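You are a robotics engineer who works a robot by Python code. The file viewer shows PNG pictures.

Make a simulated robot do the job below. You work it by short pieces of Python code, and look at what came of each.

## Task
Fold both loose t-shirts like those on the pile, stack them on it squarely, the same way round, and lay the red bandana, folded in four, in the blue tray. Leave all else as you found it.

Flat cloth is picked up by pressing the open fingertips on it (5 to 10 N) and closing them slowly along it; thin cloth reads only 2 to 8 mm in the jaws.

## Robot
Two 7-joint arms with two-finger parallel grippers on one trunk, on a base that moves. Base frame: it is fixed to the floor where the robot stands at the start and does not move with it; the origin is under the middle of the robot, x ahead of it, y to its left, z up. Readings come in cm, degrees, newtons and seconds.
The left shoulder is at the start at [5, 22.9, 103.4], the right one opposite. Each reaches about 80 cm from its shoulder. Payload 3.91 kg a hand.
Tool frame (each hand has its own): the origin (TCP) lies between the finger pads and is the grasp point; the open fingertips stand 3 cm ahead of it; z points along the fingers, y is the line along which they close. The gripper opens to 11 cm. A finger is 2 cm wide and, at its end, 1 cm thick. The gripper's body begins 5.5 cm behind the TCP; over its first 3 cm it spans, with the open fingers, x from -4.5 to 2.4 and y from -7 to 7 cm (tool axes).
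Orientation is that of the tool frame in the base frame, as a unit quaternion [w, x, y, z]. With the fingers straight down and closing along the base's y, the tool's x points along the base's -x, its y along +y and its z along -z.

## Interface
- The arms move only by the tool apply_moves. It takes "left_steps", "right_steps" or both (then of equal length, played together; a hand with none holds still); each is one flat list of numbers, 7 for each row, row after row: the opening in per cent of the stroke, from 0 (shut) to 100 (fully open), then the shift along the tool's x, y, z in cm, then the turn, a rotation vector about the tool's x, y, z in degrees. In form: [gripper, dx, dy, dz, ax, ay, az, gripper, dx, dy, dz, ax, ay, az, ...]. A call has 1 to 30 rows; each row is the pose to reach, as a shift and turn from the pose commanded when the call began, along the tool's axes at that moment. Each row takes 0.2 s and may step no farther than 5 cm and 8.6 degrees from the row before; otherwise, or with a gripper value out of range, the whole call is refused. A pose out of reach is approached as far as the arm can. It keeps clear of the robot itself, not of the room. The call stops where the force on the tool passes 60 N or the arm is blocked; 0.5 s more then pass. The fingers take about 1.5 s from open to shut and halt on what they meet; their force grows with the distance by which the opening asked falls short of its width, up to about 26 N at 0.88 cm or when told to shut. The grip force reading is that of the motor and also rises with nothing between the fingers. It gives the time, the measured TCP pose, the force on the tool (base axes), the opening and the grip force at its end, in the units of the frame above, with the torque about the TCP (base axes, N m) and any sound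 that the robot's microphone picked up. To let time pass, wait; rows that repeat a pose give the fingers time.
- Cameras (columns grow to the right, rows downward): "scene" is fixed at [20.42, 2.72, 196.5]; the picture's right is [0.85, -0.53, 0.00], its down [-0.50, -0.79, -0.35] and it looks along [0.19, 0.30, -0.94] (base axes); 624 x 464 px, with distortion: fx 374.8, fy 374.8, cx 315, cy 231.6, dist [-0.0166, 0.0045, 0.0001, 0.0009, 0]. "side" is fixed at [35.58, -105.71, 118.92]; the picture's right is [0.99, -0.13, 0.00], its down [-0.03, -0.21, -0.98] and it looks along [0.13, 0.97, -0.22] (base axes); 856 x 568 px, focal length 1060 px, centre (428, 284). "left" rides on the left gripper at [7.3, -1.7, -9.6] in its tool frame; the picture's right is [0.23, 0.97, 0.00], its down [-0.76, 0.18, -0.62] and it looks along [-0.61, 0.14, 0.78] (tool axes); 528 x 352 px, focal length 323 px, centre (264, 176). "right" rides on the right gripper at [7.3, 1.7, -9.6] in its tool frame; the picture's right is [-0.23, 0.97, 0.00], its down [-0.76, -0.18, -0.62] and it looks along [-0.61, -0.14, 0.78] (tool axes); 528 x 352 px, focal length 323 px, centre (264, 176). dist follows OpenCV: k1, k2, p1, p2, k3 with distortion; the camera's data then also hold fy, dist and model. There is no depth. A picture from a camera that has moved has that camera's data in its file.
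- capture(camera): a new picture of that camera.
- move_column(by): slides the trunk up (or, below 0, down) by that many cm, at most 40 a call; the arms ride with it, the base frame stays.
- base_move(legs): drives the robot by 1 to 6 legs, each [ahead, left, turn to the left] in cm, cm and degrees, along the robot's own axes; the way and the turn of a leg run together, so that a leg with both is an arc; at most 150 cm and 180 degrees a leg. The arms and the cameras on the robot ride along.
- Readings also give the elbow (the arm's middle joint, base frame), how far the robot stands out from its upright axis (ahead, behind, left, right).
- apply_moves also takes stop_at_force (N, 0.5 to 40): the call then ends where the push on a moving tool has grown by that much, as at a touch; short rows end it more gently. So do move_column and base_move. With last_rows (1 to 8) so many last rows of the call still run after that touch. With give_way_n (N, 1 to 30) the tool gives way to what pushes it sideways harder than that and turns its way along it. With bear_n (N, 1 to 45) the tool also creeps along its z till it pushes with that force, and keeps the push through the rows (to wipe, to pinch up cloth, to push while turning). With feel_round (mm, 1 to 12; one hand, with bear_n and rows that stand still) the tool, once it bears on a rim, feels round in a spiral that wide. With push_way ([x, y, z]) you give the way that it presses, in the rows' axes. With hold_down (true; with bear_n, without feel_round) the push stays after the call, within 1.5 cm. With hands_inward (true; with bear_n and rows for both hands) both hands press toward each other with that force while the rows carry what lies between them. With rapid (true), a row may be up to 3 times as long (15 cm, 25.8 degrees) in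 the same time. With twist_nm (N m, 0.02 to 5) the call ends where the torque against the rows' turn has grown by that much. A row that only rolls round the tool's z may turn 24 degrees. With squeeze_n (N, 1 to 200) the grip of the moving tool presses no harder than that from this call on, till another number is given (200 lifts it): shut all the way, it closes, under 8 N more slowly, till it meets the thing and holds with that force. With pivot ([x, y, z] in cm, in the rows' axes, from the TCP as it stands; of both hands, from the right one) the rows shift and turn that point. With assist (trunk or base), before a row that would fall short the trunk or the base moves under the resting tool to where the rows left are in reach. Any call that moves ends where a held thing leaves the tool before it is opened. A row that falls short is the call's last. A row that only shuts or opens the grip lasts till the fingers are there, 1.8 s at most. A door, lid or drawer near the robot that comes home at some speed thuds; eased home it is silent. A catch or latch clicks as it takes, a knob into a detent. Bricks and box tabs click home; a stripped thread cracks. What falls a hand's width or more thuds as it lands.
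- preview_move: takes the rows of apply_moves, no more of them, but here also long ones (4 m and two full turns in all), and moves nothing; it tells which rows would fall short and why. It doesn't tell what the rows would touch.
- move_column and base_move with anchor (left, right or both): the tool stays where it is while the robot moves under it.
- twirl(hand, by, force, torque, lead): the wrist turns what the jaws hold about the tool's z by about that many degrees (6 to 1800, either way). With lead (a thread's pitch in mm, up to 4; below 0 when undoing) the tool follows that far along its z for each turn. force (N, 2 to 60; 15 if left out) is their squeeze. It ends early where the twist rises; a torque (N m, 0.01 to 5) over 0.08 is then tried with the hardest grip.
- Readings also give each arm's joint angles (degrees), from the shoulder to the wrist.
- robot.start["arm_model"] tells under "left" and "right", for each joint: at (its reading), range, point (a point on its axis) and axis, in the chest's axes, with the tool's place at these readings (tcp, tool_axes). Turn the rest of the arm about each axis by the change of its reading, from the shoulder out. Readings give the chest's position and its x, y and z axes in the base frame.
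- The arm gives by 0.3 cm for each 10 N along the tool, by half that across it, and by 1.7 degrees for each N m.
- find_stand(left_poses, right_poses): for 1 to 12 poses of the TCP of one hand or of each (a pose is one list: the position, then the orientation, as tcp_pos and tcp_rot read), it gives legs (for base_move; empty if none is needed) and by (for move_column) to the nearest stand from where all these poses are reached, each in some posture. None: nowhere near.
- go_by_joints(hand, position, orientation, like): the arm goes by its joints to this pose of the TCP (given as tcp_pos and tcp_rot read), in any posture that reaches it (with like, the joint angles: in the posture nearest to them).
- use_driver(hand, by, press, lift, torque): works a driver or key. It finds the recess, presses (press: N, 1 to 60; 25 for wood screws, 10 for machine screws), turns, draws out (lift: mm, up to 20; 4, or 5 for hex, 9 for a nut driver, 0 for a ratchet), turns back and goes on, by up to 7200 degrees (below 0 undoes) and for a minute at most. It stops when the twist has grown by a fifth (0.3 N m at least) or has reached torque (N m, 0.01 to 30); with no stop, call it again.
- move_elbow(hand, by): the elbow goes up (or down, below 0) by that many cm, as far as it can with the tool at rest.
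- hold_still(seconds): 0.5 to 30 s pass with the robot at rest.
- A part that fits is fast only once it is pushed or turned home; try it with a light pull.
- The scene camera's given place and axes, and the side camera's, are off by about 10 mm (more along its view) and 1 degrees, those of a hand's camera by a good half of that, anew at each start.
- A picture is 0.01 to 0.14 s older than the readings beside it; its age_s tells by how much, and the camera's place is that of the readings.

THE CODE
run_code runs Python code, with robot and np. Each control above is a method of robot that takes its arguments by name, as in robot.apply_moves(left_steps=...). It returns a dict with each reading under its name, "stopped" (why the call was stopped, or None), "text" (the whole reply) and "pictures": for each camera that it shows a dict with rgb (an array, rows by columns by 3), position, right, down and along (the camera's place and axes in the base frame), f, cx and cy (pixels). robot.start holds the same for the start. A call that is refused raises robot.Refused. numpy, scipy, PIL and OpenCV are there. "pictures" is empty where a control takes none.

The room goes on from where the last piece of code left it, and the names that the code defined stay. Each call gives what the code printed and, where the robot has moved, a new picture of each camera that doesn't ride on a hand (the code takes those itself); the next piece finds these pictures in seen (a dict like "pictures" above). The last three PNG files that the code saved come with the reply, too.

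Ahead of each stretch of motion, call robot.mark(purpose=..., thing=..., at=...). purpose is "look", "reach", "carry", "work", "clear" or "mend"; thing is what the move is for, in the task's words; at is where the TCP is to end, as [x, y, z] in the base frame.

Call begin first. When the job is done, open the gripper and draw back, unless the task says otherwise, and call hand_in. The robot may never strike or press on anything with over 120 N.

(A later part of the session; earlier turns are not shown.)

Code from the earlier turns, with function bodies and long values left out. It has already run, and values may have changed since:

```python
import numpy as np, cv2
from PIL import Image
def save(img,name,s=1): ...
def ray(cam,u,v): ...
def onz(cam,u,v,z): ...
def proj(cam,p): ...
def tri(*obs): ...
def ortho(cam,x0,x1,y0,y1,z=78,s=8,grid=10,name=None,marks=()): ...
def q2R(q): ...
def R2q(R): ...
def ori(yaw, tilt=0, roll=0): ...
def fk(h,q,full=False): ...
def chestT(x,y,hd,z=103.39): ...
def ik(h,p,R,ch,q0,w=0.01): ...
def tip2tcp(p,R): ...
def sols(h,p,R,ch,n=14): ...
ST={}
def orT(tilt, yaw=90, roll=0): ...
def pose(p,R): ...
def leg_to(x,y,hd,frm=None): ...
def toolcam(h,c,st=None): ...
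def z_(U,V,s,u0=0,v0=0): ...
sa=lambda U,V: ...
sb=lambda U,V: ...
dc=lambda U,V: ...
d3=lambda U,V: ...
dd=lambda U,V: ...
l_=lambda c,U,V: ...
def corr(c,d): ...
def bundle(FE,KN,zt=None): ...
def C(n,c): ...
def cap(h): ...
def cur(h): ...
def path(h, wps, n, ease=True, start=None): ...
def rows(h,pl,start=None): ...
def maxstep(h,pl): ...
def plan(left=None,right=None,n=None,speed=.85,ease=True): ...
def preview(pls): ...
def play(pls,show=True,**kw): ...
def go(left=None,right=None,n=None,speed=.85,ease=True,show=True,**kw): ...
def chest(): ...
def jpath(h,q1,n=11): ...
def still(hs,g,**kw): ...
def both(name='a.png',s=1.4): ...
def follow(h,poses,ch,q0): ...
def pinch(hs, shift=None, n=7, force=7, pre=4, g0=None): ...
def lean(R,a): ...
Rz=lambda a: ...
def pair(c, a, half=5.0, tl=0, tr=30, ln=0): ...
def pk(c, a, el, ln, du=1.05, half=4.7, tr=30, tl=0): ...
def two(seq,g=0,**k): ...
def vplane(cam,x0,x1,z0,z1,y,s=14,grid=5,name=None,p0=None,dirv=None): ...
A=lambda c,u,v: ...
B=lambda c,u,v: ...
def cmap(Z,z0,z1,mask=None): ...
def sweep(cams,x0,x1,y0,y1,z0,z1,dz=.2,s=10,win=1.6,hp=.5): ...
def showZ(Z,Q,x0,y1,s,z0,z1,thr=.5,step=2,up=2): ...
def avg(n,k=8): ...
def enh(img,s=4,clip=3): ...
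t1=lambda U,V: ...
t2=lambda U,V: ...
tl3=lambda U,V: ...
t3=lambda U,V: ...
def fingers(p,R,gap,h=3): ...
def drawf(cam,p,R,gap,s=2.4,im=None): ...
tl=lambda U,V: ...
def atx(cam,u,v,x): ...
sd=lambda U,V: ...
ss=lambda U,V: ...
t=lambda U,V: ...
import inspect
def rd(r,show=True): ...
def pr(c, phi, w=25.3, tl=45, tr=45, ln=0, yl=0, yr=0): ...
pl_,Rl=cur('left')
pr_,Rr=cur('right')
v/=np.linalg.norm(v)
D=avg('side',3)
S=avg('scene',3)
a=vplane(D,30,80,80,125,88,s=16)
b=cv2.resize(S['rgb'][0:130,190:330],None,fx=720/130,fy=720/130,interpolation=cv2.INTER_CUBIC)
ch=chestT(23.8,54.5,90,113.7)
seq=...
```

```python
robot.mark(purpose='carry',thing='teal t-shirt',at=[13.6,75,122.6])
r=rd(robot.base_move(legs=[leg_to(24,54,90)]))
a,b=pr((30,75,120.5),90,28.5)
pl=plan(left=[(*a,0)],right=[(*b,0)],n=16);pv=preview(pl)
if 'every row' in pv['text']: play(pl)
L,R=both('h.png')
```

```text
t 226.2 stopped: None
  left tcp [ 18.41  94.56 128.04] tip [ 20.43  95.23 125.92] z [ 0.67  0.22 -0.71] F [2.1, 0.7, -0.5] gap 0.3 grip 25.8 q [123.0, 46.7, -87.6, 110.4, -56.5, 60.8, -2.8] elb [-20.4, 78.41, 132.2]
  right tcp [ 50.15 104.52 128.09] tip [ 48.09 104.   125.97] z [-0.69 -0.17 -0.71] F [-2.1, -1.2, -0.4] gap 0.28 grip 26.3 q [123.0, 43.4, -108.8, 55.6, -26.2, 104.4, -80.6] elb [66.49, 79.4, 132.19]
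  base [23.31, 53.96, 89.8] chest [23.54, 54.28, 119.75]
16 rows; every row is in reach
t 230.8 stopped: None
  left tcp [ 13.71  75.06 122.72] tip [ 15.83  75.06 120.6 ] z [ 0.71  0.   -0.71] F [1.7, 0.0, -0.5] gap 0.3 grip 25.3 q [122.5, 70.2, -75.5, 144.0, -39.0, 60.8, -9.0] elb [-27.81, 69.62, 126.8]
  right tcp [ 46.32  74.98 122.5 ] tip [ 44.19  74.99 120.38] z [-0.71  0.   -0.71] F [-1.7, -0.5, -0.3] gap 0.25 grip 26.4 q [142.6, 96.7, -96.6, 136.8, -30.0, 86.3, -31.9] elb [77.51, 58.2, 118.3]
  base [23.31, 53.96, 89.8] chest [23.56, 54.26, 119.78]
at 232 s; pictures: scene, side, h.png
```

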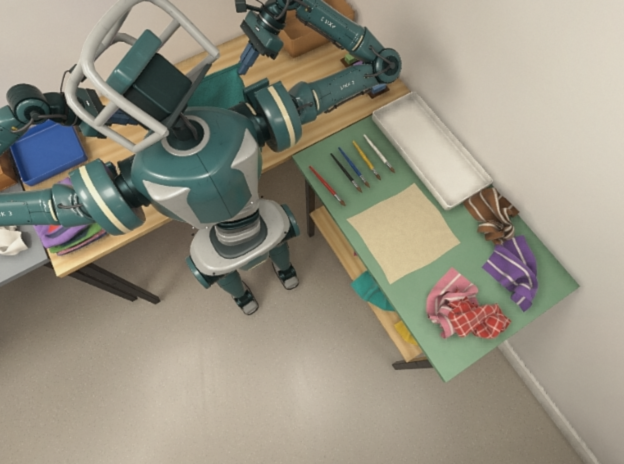

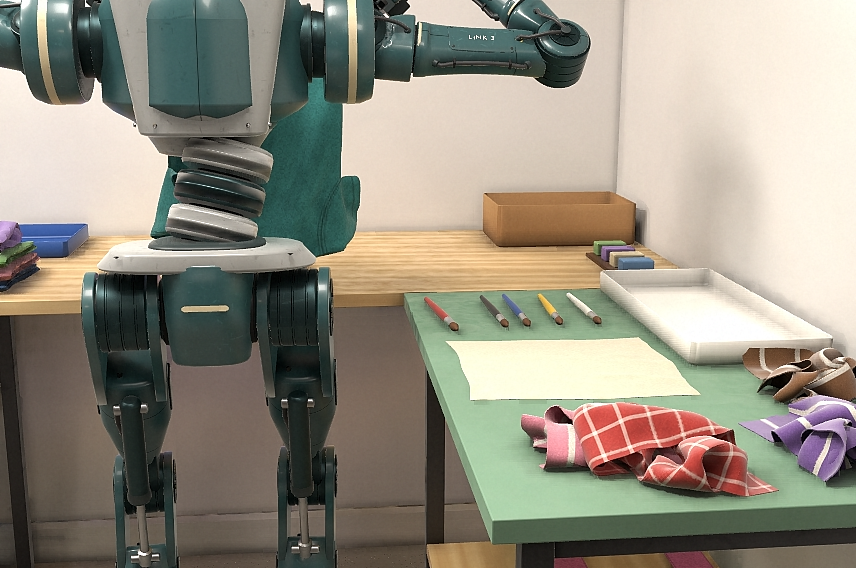

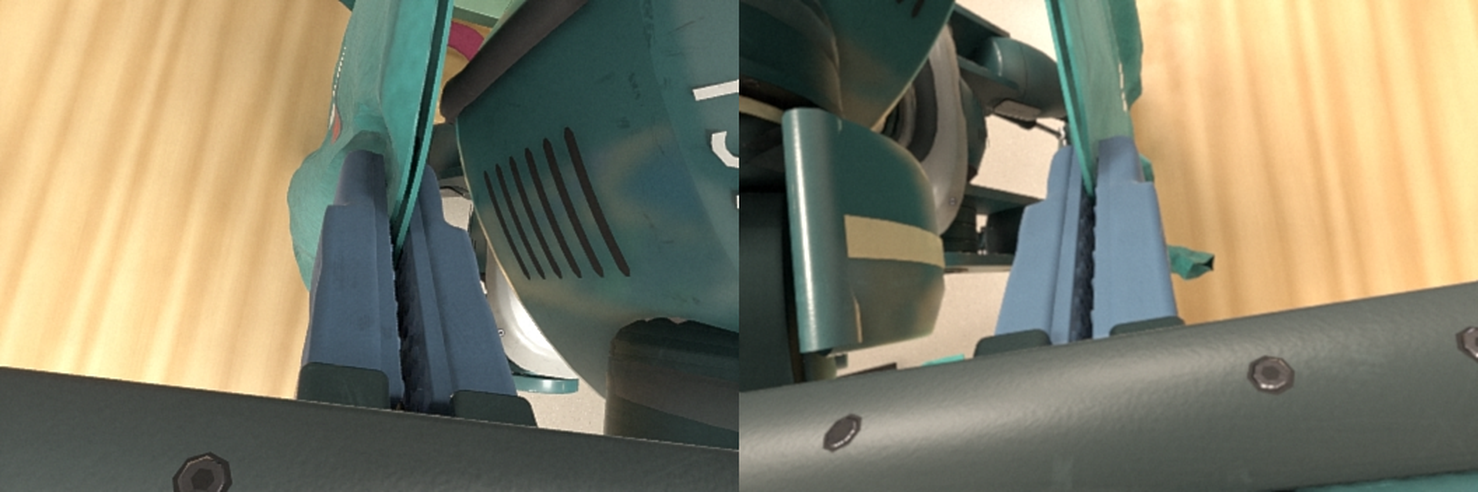

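```python
def prs(seq,g=0):
    wl=[];wr=[]
    for s in seq:
        a,b=pr(*s[:-1]);wl.append((*a,g,s[-1]));wr.append((*b,g,s[-1]))
    return wl,wr
wl,wr=prs([((30,75.8,116.5),90,28.5,45,45,.2),((25.5,82,110),90,28.5,45,45,.58),((23.5,92,102.5),90,28.5,43,43,1)])
pl=plan(wl,wr,n=15);pv=preview(pl)
robot.mark(purpose='work',thing='teal t-shirt',at=[7.2,92,104.7])
if 'every row' in pv['text']: play(pl)
L,R=both('h.png')
```

```text
15 rows; left hand would fall short: row 1, 2, 3, 4, 5, 6, 7, 8 (row 1: joint 4 at its end (1 is at the shoulder); short by 0.4 cm and 0.0 degrees; another posture of the arm reaches the last pose; with assist the robot looks for a place from which the rows are in reach)
at 232 s; pictures: scene, side, h.png
```

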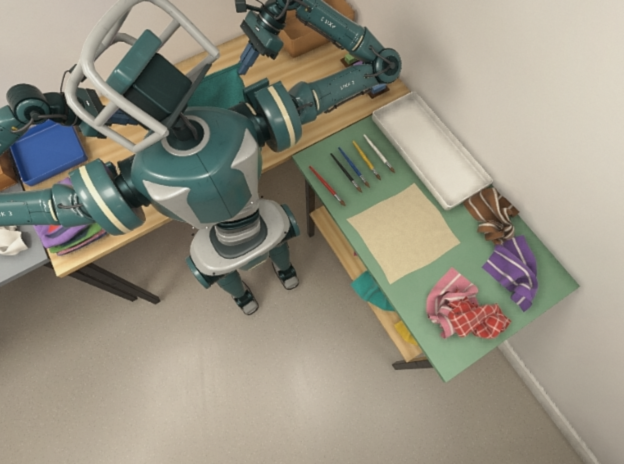

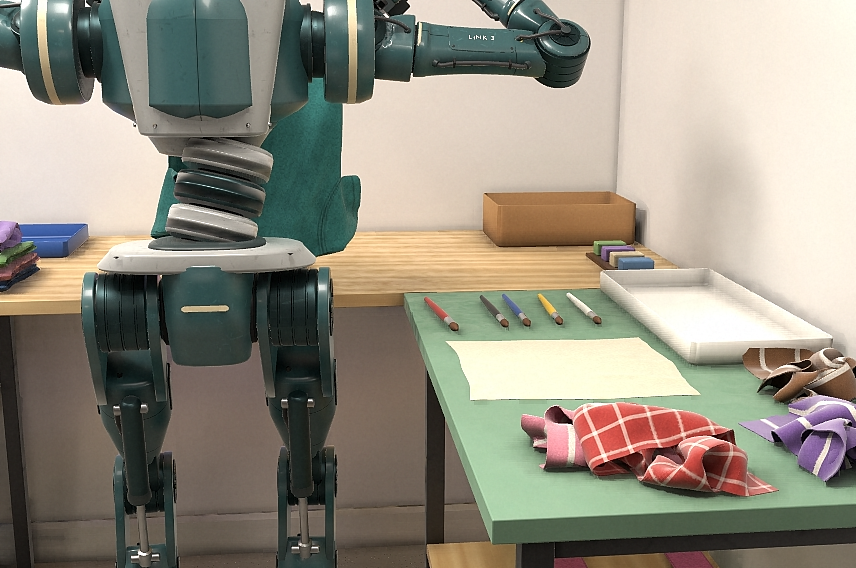

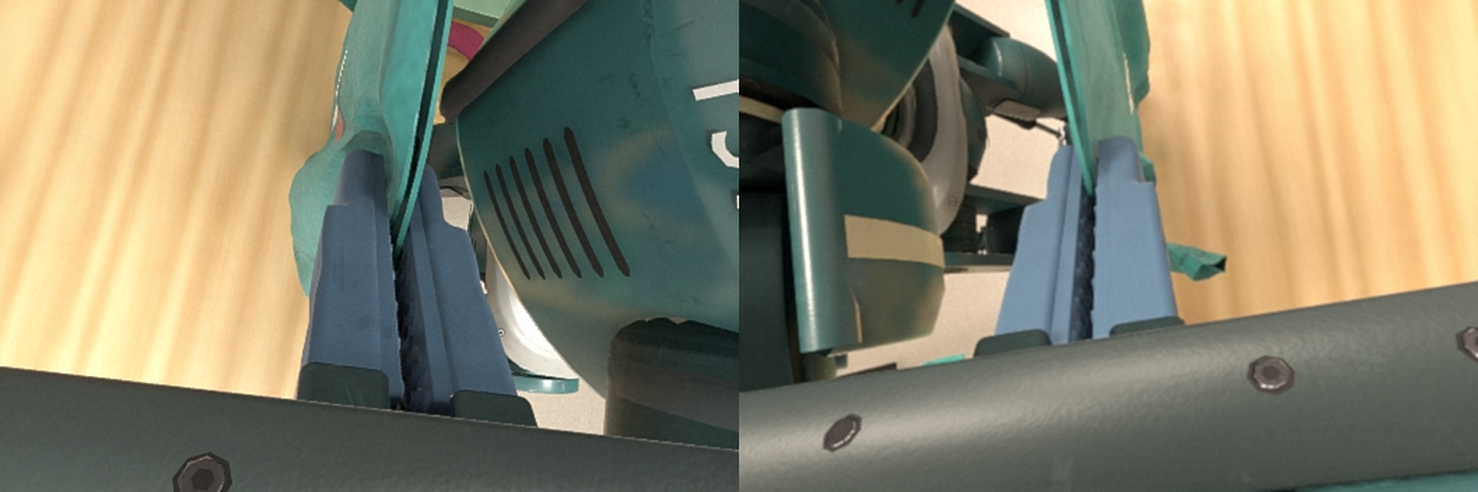

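```python
wl,wr=prs([((30,76.3,116.5),90,28.5,43,43,11,.22),((25.5,82.5,110),90,28.5,41,41,17,.58),((23.5,92,102.5),90,28.5,40,40,14,1)])
pl=plan(wl,wr,n=15);pv=preview(pl)
robot.mark(purpose='work',thing='teal t-shirt',at=[7.3,92.5,104.7])
if 'every row' in pv['text']: play(pl)
L,R=both('h.png')
```

```text
15 rows; every row is in reach
t 235.9 stopped: None
  left tcp [  7.23  92.49 104.6 ] tip [  9.15  91.92 102.37] z [ 0.64 -0.19 -0.74] F [0.8, 0.3, -0.3] gap 0.3 grip 25.9 q [93.2, 63.8, -96.5, 112.6, -51.9, 65.8, -45.8] elb [-26.2, 74.9, 120.79]
  right tcp [ 39.67  92.64 104.77] tip [ 37.75  92.06 102.54] z [-0.64 -0.19 -0.74] F [-1.4, -0.4, -0.3] gap 0.28 grip 26.0 q [114.4, 58.8, -122.6, 111.8, -40.2, 58.0, -54.4] elb [72.22, 75.42, 126.39]
  base [23.31, 53.96, 89.8] chest [23.56, 54.25, 120.15]
at 236 s; pictures: scene, side, h.png
```

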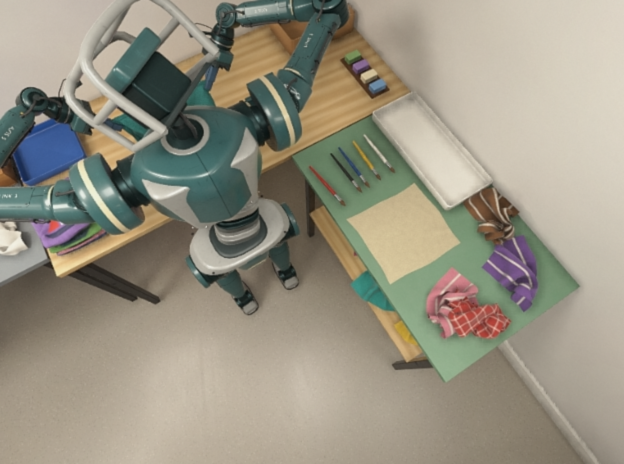

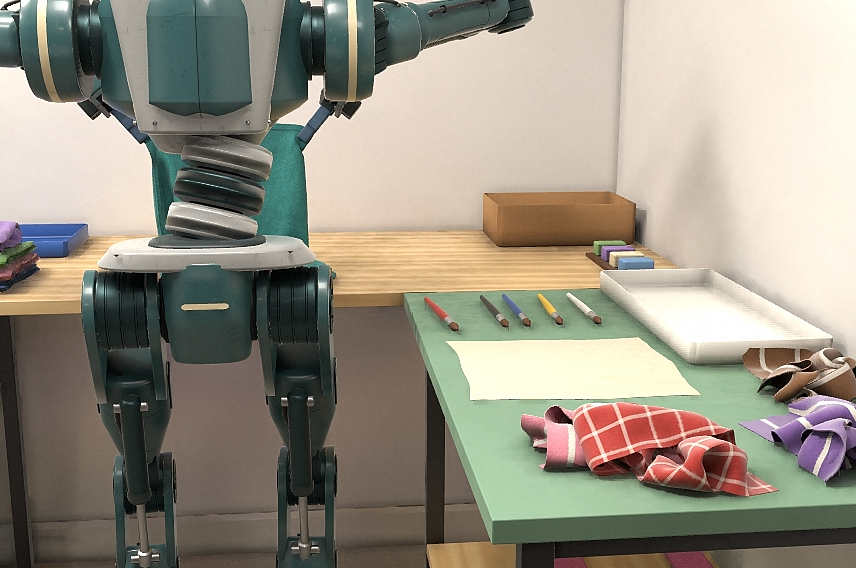

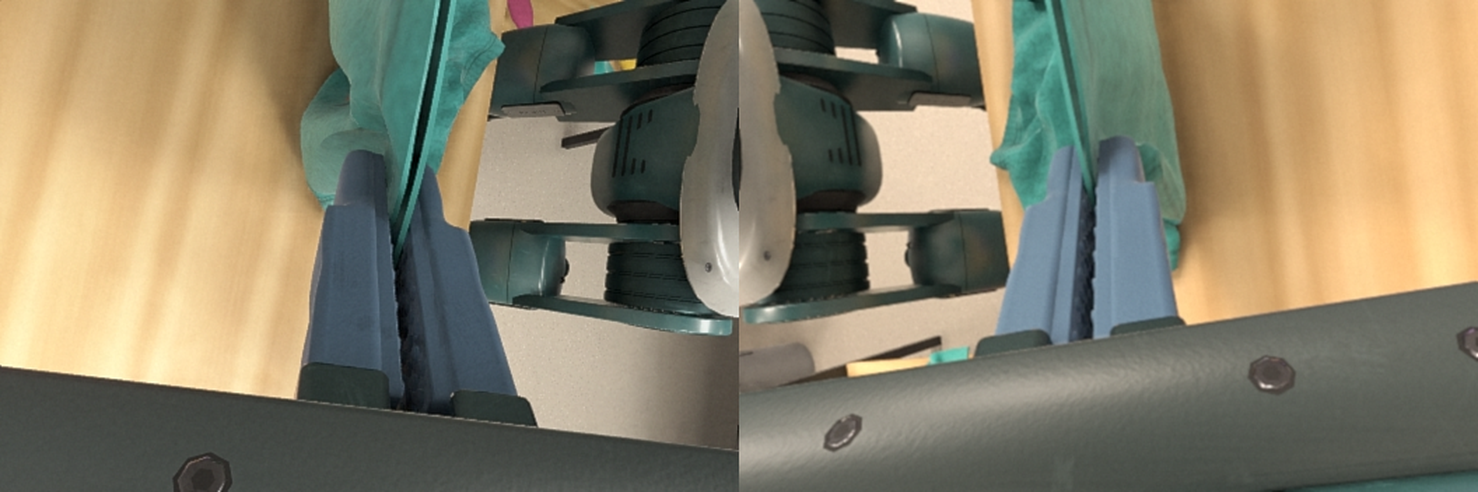

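```python
Image.fromarray(np.hstack([ortho(c,-5,55,65,105,z=78.5,s=12,grid=5) for c in (L,R)])).save('a.png')
D=cap('side');print(onz(D,337,275,78.5))
save(D['rgb'][220:320,270:380],'b.png',6)
```

```text
[44.01186812 82.82225054 78.5       ]
at 236 s; pictures: a.png, b.png
```

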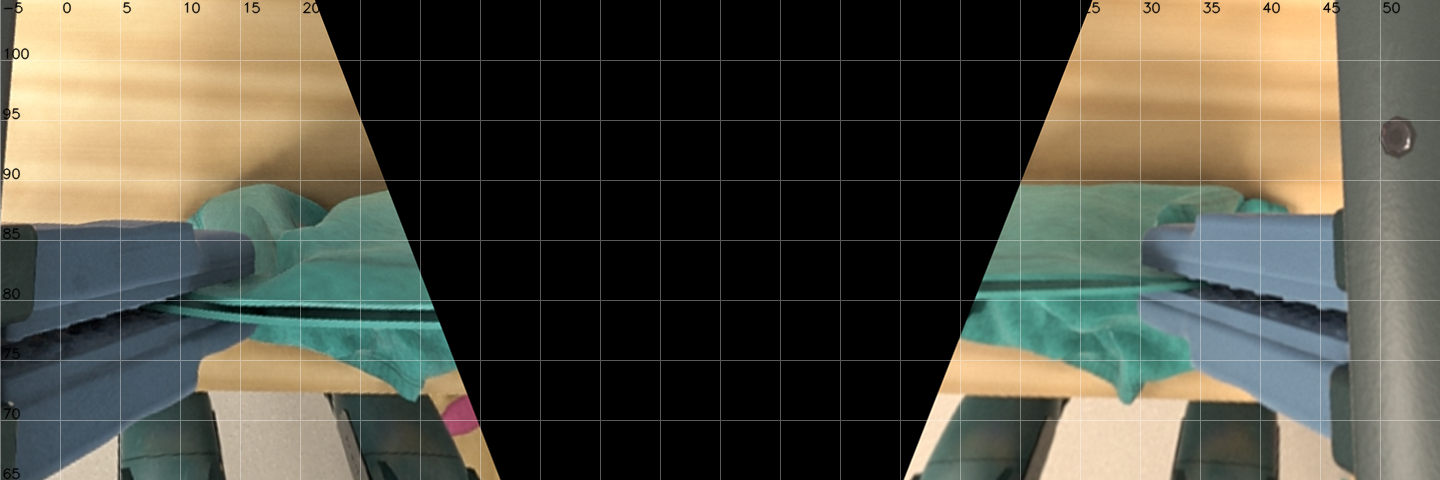

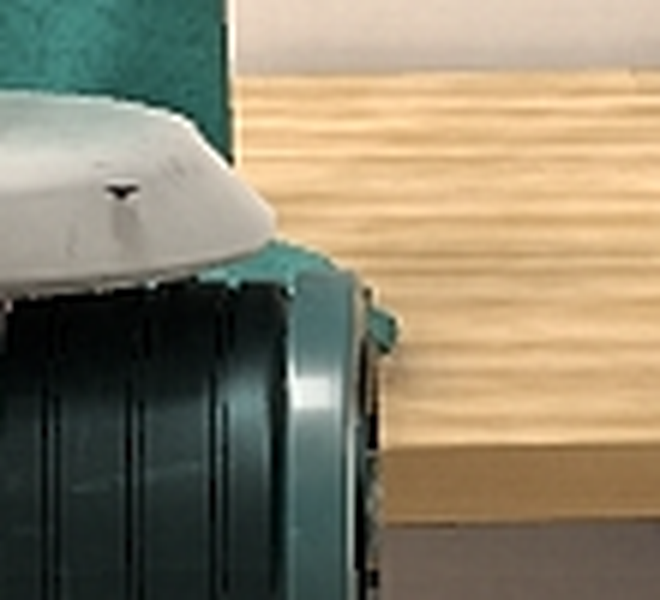

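```python
wl,wr=prs([((23,104,95),90,28.5,42,42,12,1)])
pl=plan(wl,wr,n=8);pv=preview(pl)
robot.mark(purpose='work',thing='teal t-shirt',at=[6.8,104.5,97.2])
if 'every row' in pv['text']: play(pl)
L,R=both('h.png')
Image.fromarray(np.hstack([ortho(c,-5,55,65,110,z=78.5,s=12,grid=5) for c in (L,R)])).save('a.png')
```

```text
8 rows; every row is in reach
t 238.5 stopped: None
  left tcp [  6.75 104.53  97.2 ] tip [  8.76 104.08  95.02] z [ 0.67 -0.15 -0.73] F [1.0, 0.0, -0.4] gap 0.3 grip 25.7 q [84.4, 47.1, -97.3, 80.2, -47.8, 67.0, -65.4] elb [-20.59, 81.91, 117.3]
  right tcp [ 39.35 104.41  97.27] tip [ 37.34 103.96  95.09] z [-0.67 -0.15 -0.73] F [-1.3, -0.4, -0.5] gap 0.28 grip 25.9 q [96.7, 42.8, -117.0, 80.4, -33.4, 59.9, -72.5] elb [66.4, 83.01, 121.59]
  base [23.31, 53.96, 89.8] chest [23.55, 54.27, 119.67]
at 239 s; pictures: scene, side, h.png, a.png
```

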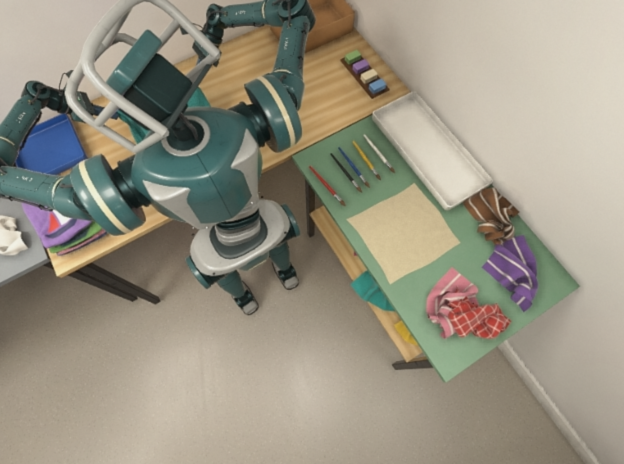

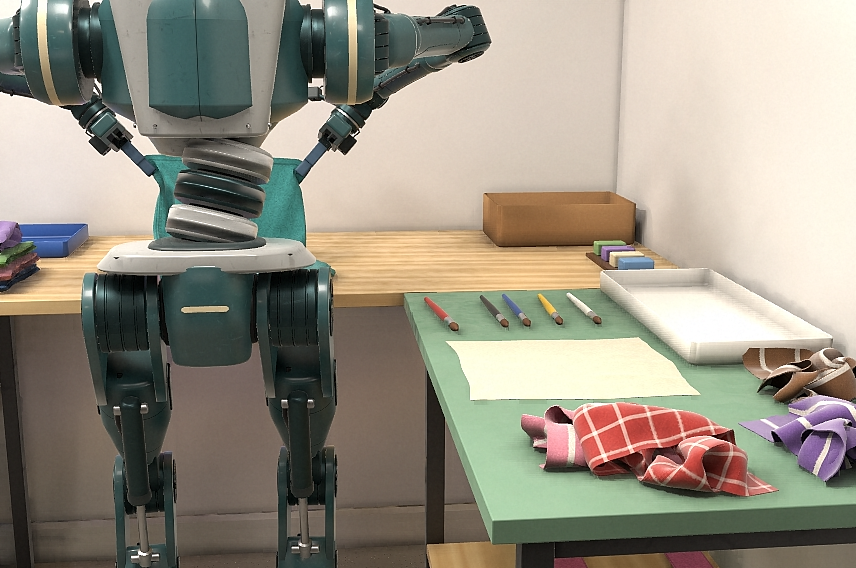

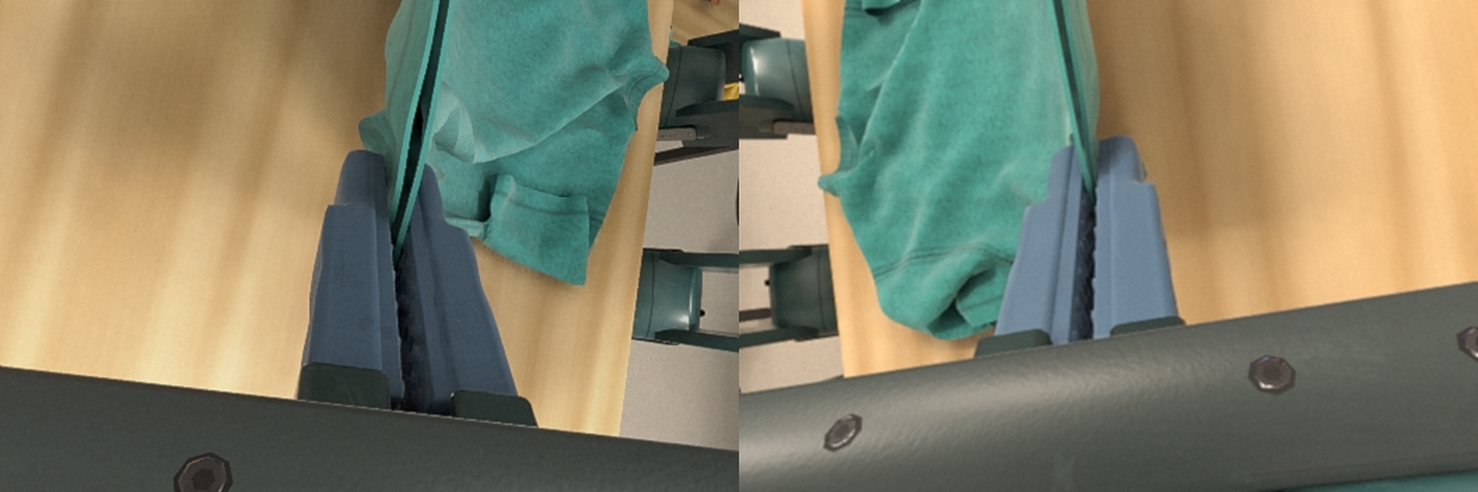

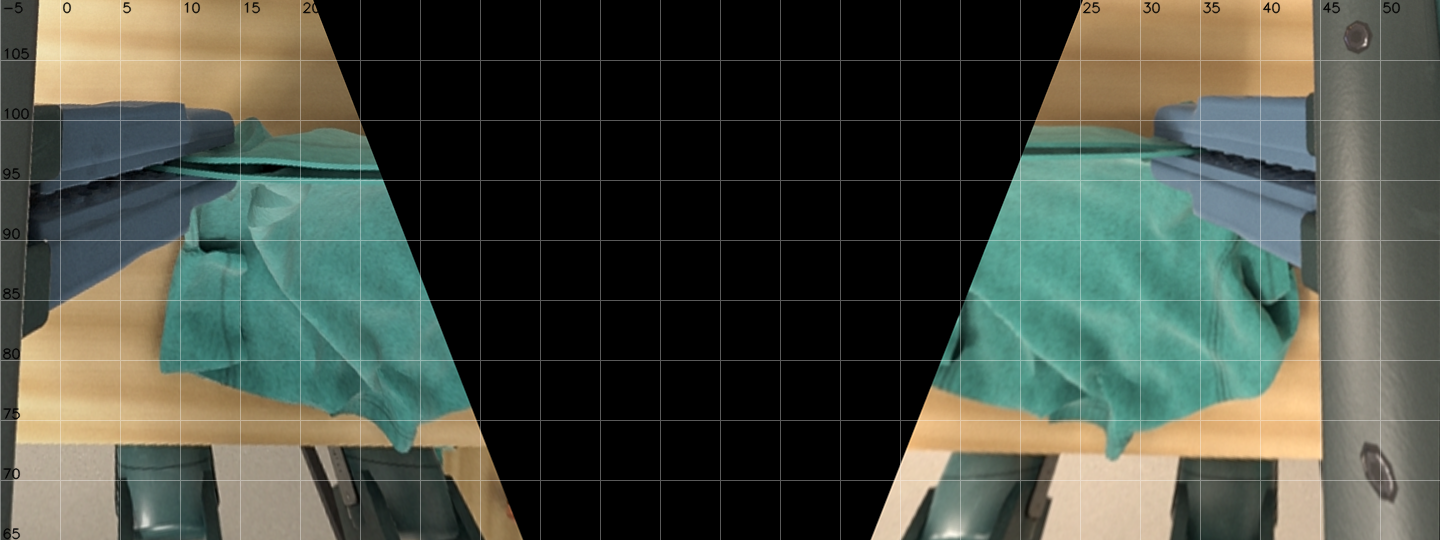

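```python
robot.mark(purpose='work',thing='teal t-shirt',at=[10,118,85.3])
r=rd(robot.move_column(by=-6))
wl,wr=prs([((24.8,112,87),90,28.5,32,32,5,.55),((25.5,118,82.5),90,28.5,24,24,-2,1)])
pl=plan(wl,wr,n=10);pv=preview(pl)
if 'every row' in pv['text']: play(pl)
L,R=both('h.png')
Image.fromarray(np.hstack([ortho(c,-5,55,65,125,z=78.5,s=12,grid=5) for c in (L,R)])).save('a.png')
```

```text
t 240.3 stopped: None
  left tcp [  6.79 104.44  91.21] tip [  8.8  103.99  89.02] z [ 0.67 -0.15 -0.73] F [0.8, 0.1, 0.0] gap 0.3 grip 25.6 q [84.0, 47.2, -97.0, 80.3, -48.1, 66.8, -65.3] elb [-20.59, 81.81, 111.3]
  right tcp [ 39.34 104.41  91.24] tip [ 37.33 103.96  89.05] z [-0.67 -0.15 -0.73] F [-1.0, -0.2, 0.1] gap 0.28 grip 26.2 q [96.1, 42.9, -116.4, 80.3, -34.0, 59.9, -72.3] elb [66.39, 82.98, 115.61]
  base [23.31, 53.96, 89.8] chest [23.57, 54.25, 113.94]
10 rows; every row is in reach
t 243.2 stopped: None
  left tcp [ 10.03 117.92  85.25] tip [ 11.26 118.01  82.52] z [ 0.41  0.03 -0.91] F [0.4, -0.1, -0.2] gap 0.3 grip 26.3 q [82.0, 16.6, -100.0, 36.8, -60.9, 67.7, -77.5] elb [-6.2, 89.31, 109.4]
  right tcp [ 41.03 117.89  85.23] tip [ 39.8  117.99  82.49] z [-0.41  0.03 -0.91] F [-0.7, -0.5, -0.7] gap 0.28 grip 26.2 q [86.7, 18.0, -116.4, 36.2, -44.0, 65.2, -84.5] elb [54.51, 89.09, 111.31]
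  base [23.31, 53.96, 89.8] chest [23.55, 54.24, 113.95]
at 244 s; pictures: scene, side, h.png, a.png
```

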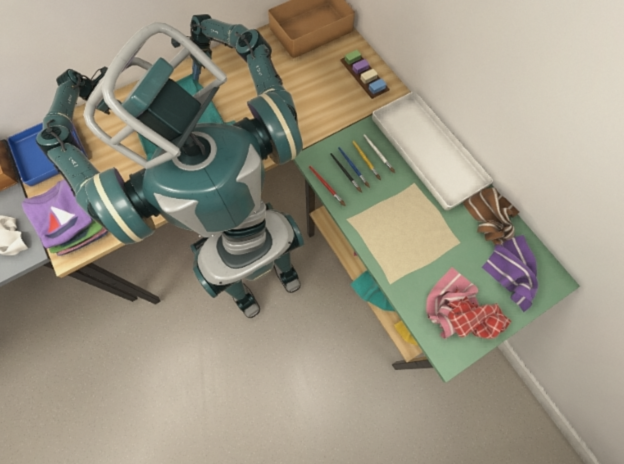

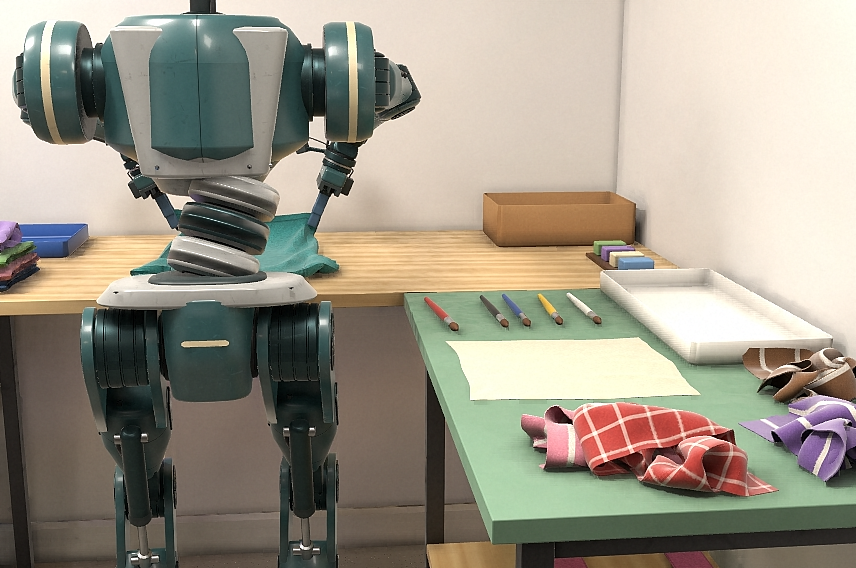

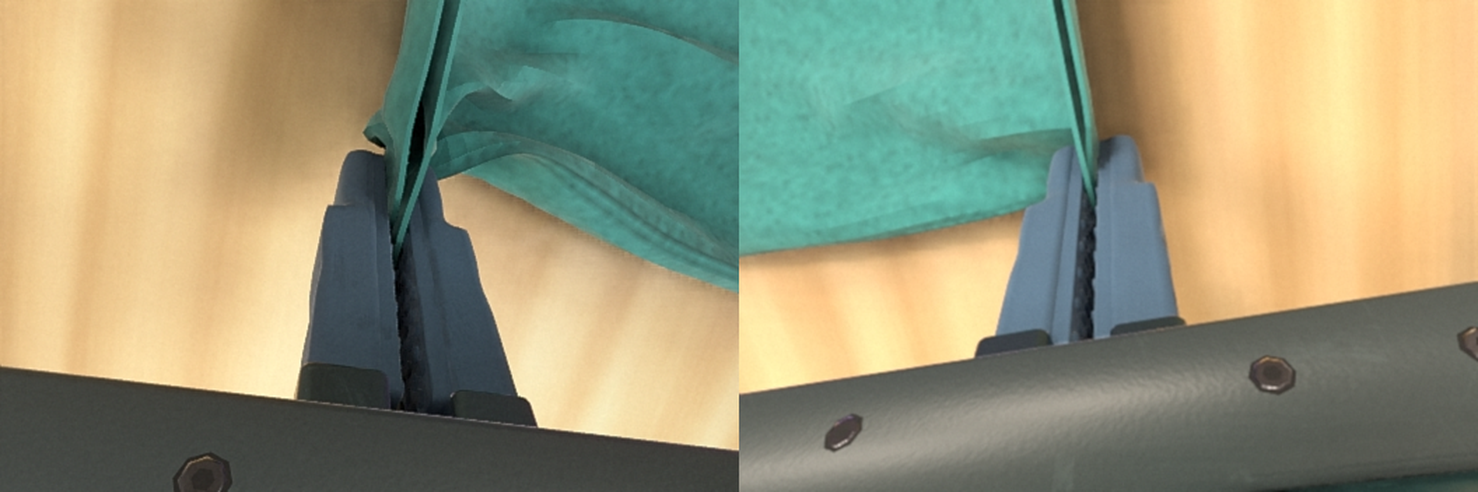

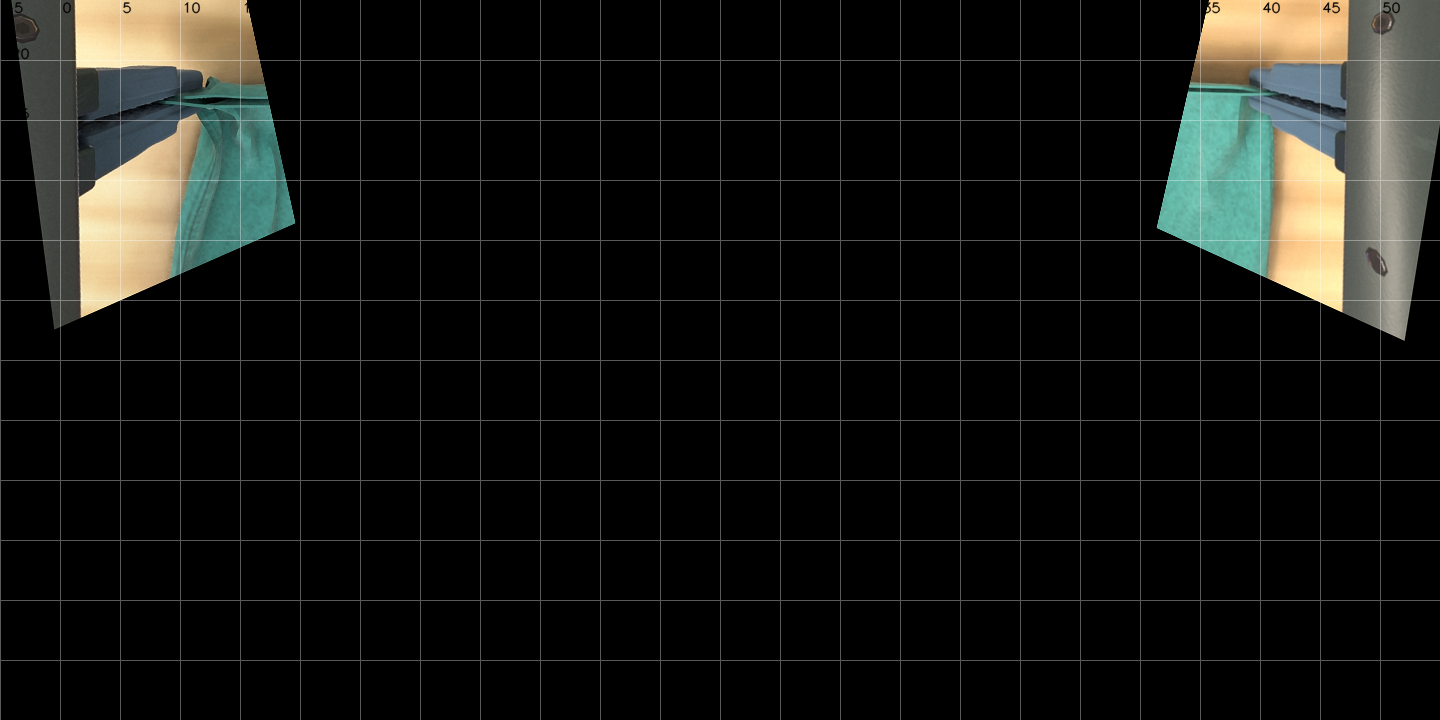

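```python
robot.mark(purpose='clear',thing='teal t-shirt',at=[10,118.5,88])
pl_,Rl=cur('left');pr_,Rr=cur('right')
r=go(left=[(pl_+[0,.4,-.8],Rl,15,.4),(pl_+[0,.6,-.8],Rl,30,1)],right=[(pr_+[0,.4,-.8],Rr,15,.4),(pr_+[0,.6,-.8],Rr,30,1)],n=4,ease=False,show=False)
wl=[(pl_+[-1.5,.3,5],Rl,30,.2),((9,106,97),orT(16,40),35,.58),((11,93,99),orT(12,90),40,1)]
wr=[(pr_+[1.5,.3,5],Rr,30,.2),((42,106,97),orT(16,140),35,.58),((40,93,99),orT(12,90),40,1)]
pl=plan(wl,wr);pv=preview(pl)
robot.mark(purpose='reach',thing='teal t-shirt sleeves',at=[11,92.4,102])
if 'every row' in pv['text']: play(pl)
L,R=both('h.png')
Image.fromarray(np.hstack([ortho(c,-5,55,65,115,z=78.5,s=12,grid=5) for c in (L,R)])).save('a.png')
```

```text
21 rows; every row is in reach
t 249.4 stopped: None
  left tcp [ 11.12  92.33 101.92] tip [11.11 92.96 98.99] z [-0.    0.21 -0.98] F [0.3, 0.5, 0.0] gap 4.46 grip 0.1 q [130.2, 36.2, -119.6, 125.3, -77.7, 68.0, 81.2] elb [-16.09, 79.91, 129.89]
  right tcp [ 39.94  92.44 101.93] tip [39.95 93.08 99.  ] z [ 0.    0.21 -0.98] F [-0.2, -0.1, 0.1] gap 4.46 grip 0.0 q [134.5, 42.1, -125.5, 127.2, -77.7, 66.6, 75.0] elb [66.1, 77.08, 129.91]
  base [23.31, 53.96, 89.8] chest [23.55, 54.25, 113.83]
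at 249 s; pictures: scene, side, h.png, a.png
```

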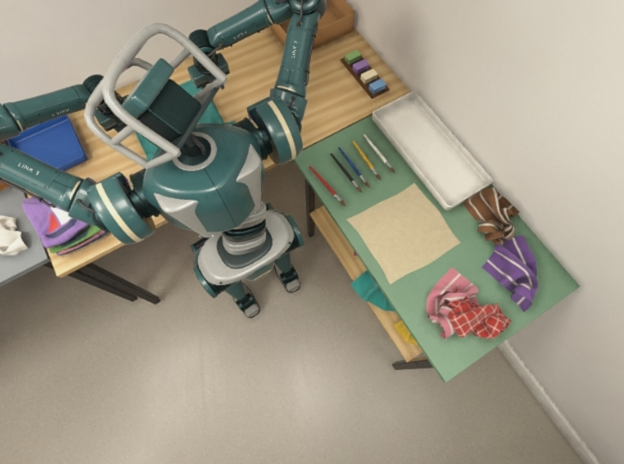

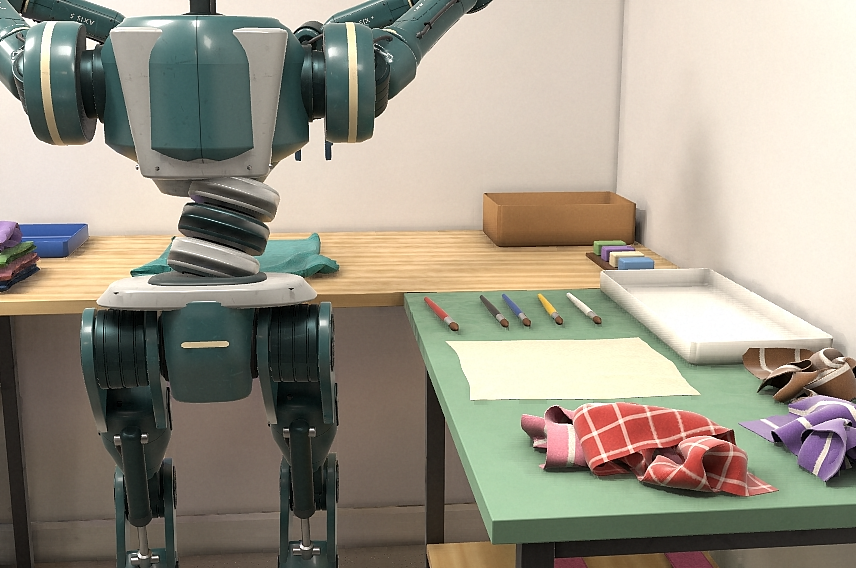

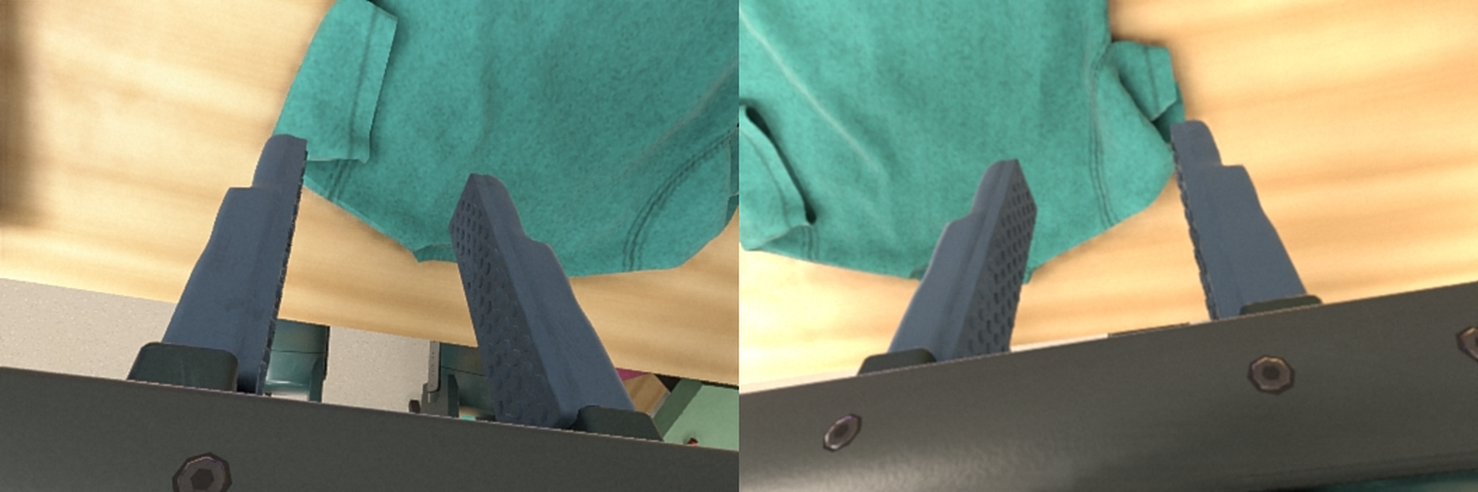

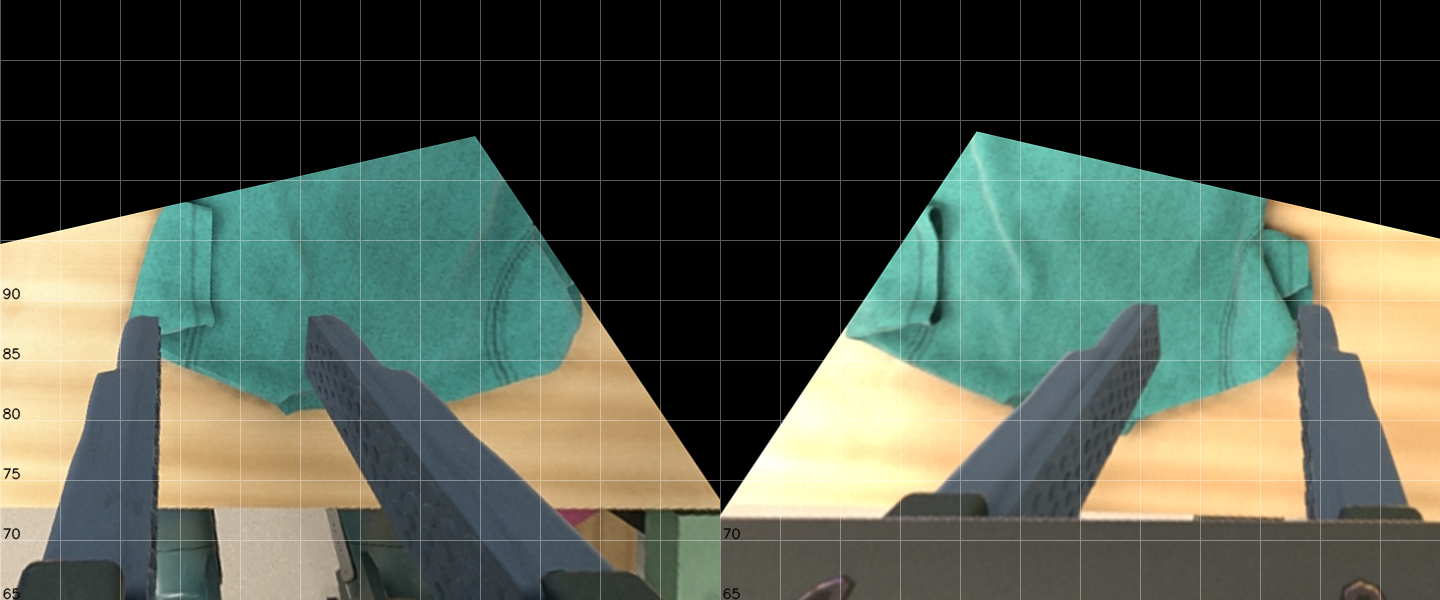

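```python
LA=avg('left',4);RA=avg('right',4);DA=avg('side',3)
a=cv2.resize(LA['rgb'][0:150,180:330],None,fx=4,fy=4,interpolation=cv2.INTER_CUBIC)
b=cv2.resize(RA['rgb'][50:200,0:100],None,fx=4,fy=4,interpolation=cv2.INTER_CUBIC)
c=cv2.resize(RA['rgb'][10:160,230:350],None,fx=4,fy=4,interpolation=cv2.INTER_CUBIC)
Image.fromarray(np.hstack([a,b,c])).save('a.png')
save(DA['rgb'][220:290,120:350],'b.png',6)
ortho(avg('scene',3),-10,55,70,130,z=78.5,s=12,grid=5,name='c.png')
```

```text
at 249 s; pictures: a.png, b.png, c.png
```

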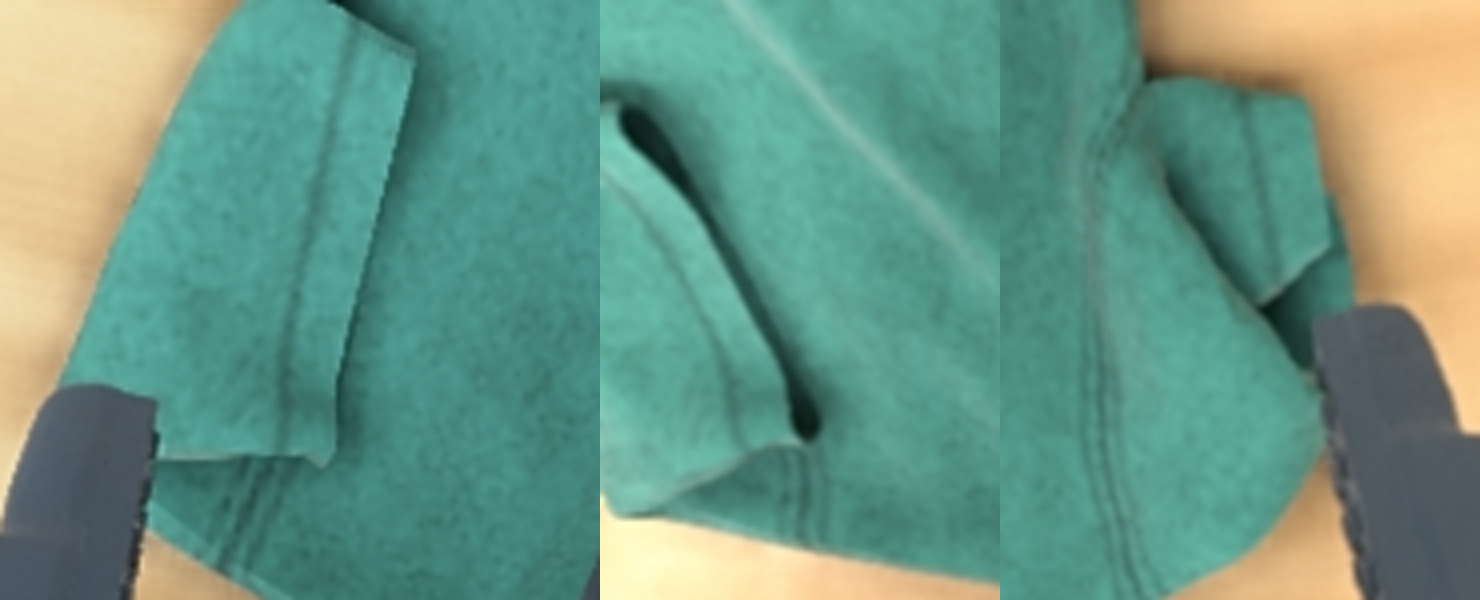

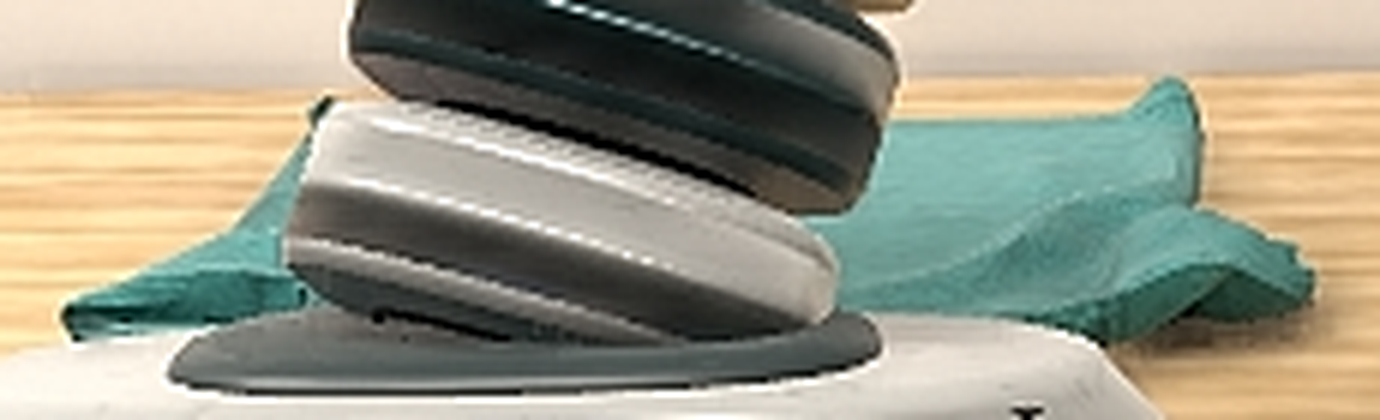

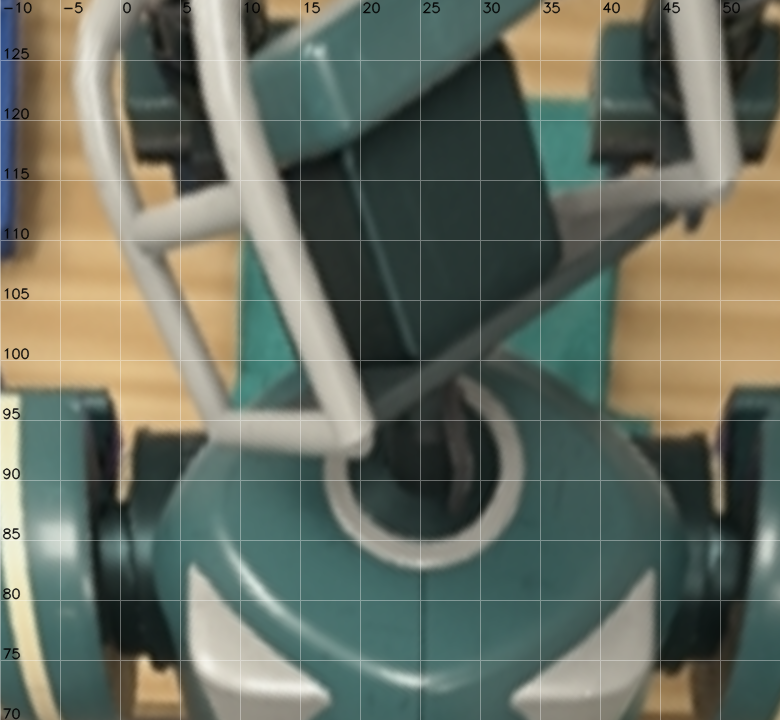

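```python
print('L cuff near corner',tri((LA,*z_(325,466,4,180,0)),(RA,*z_(808-600,443,4,0,50))))
print('L cuff far corner',tri((LA,*z_(414,52,4,180,0)),(RA,*z_(620-600,102,4,0,50))))
print('L shoulder seam',tri((LA,*z_(245,570,4,180,0)),(RA,*z_(808-600,548,4,0,50))))
for nm,(u,v) in dict(cuffA=(1305,98),cuffB=(1330,245),pleat=(1265,303),armpit=(1145,80),low=(1350,280),sh=(1260,545)).items():
    uv=z_(u-1000,v,4,230,10);print(nm,[onz(RA,*uv,z).round(1) for z in(78.5,80,81.5)])
print('side: pleat top',[onz(DA,*z_(1175,205,6,120,220),z).round(1) for z in(79,80,81,82)])
print('side: outer',[onz(DA,*z_(1315,285,6,120,220),z).round(1) for z in(78.5,79,80,81)])
print('side: cuff',[onz(DA,*z_(1295,245,6,120,220),z).round(1) for z in(78.5,79,80,81)])
print('hem corner R',[onz(DA,*z_(1180,80,6,120,220),z).round(1) for z in(79,80,81)])
```

```text
L cuff near corner (array([12.71, 87.85, 78.54]), [0.05, 0.05])
L cuff far corner (array([12.64, 97.69, 78.3 ]), [0.09, 0.09])
L shoulder seam (array([11.2 , 84.77, 78.9 ]), [0.06, 0.06])
cuffA [array([43.9, 94.7, 78.5]), array([43.8, 94.8, 80. ]), array([43.8, 94.9, 81.5])]
cuffB [array([44. , 91.3, 78.5]), array([43.9, 91.5, 80. ]), array([43.8, 91.8, 81.5])]
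pleat [array([42.2, 90.2, 78.5]), array([42.1, 90.5, 80. ]), array([42.1, 90.8, 81.5])]
armpit [array([40.3, 95.9, 78.5]), array([40.4, 96. , 80. ]), array([40.5, 96. , 81.5])]
low [array([44.3, 90.3, 78.5]), array([44.2, 90.6, 80. ]), array([44.1, 90.9, 81.5])]
sh [array([40.8, 83.8, 78.5]), array([40.9, 84.3, 80. ]), array([40.9, 84.9, 81.5])]
side: pleat top [array([ 40.6, 100.8,  79. ]), array([40.5, 95.8, 80. ]), array([40.4, 90.7, 81. ]), array([40.2, 85.6, 82. ])]
side: outer [array([44.7, 89.8, 78.5]), array([44.6, 87.4, 79. ]), array([44.3, 82.7, 80. ]), array([44.1, 77.9, 81. ])]
side: cuff [array([44.4, 96.2, 78.5]), array([44.2, 93.7, 79. ]), array([44. , 88.8, 80. ]), array([43.8, 83.9, 81. ])]
hem corner R [array([ 41.5, 124.6,  79. ]), array([ 41.3, 118.9,  80. ]), array([ 41.2, 113.2,  81. ])]
at 249 s; pictures: none, as the robot has not moved
```

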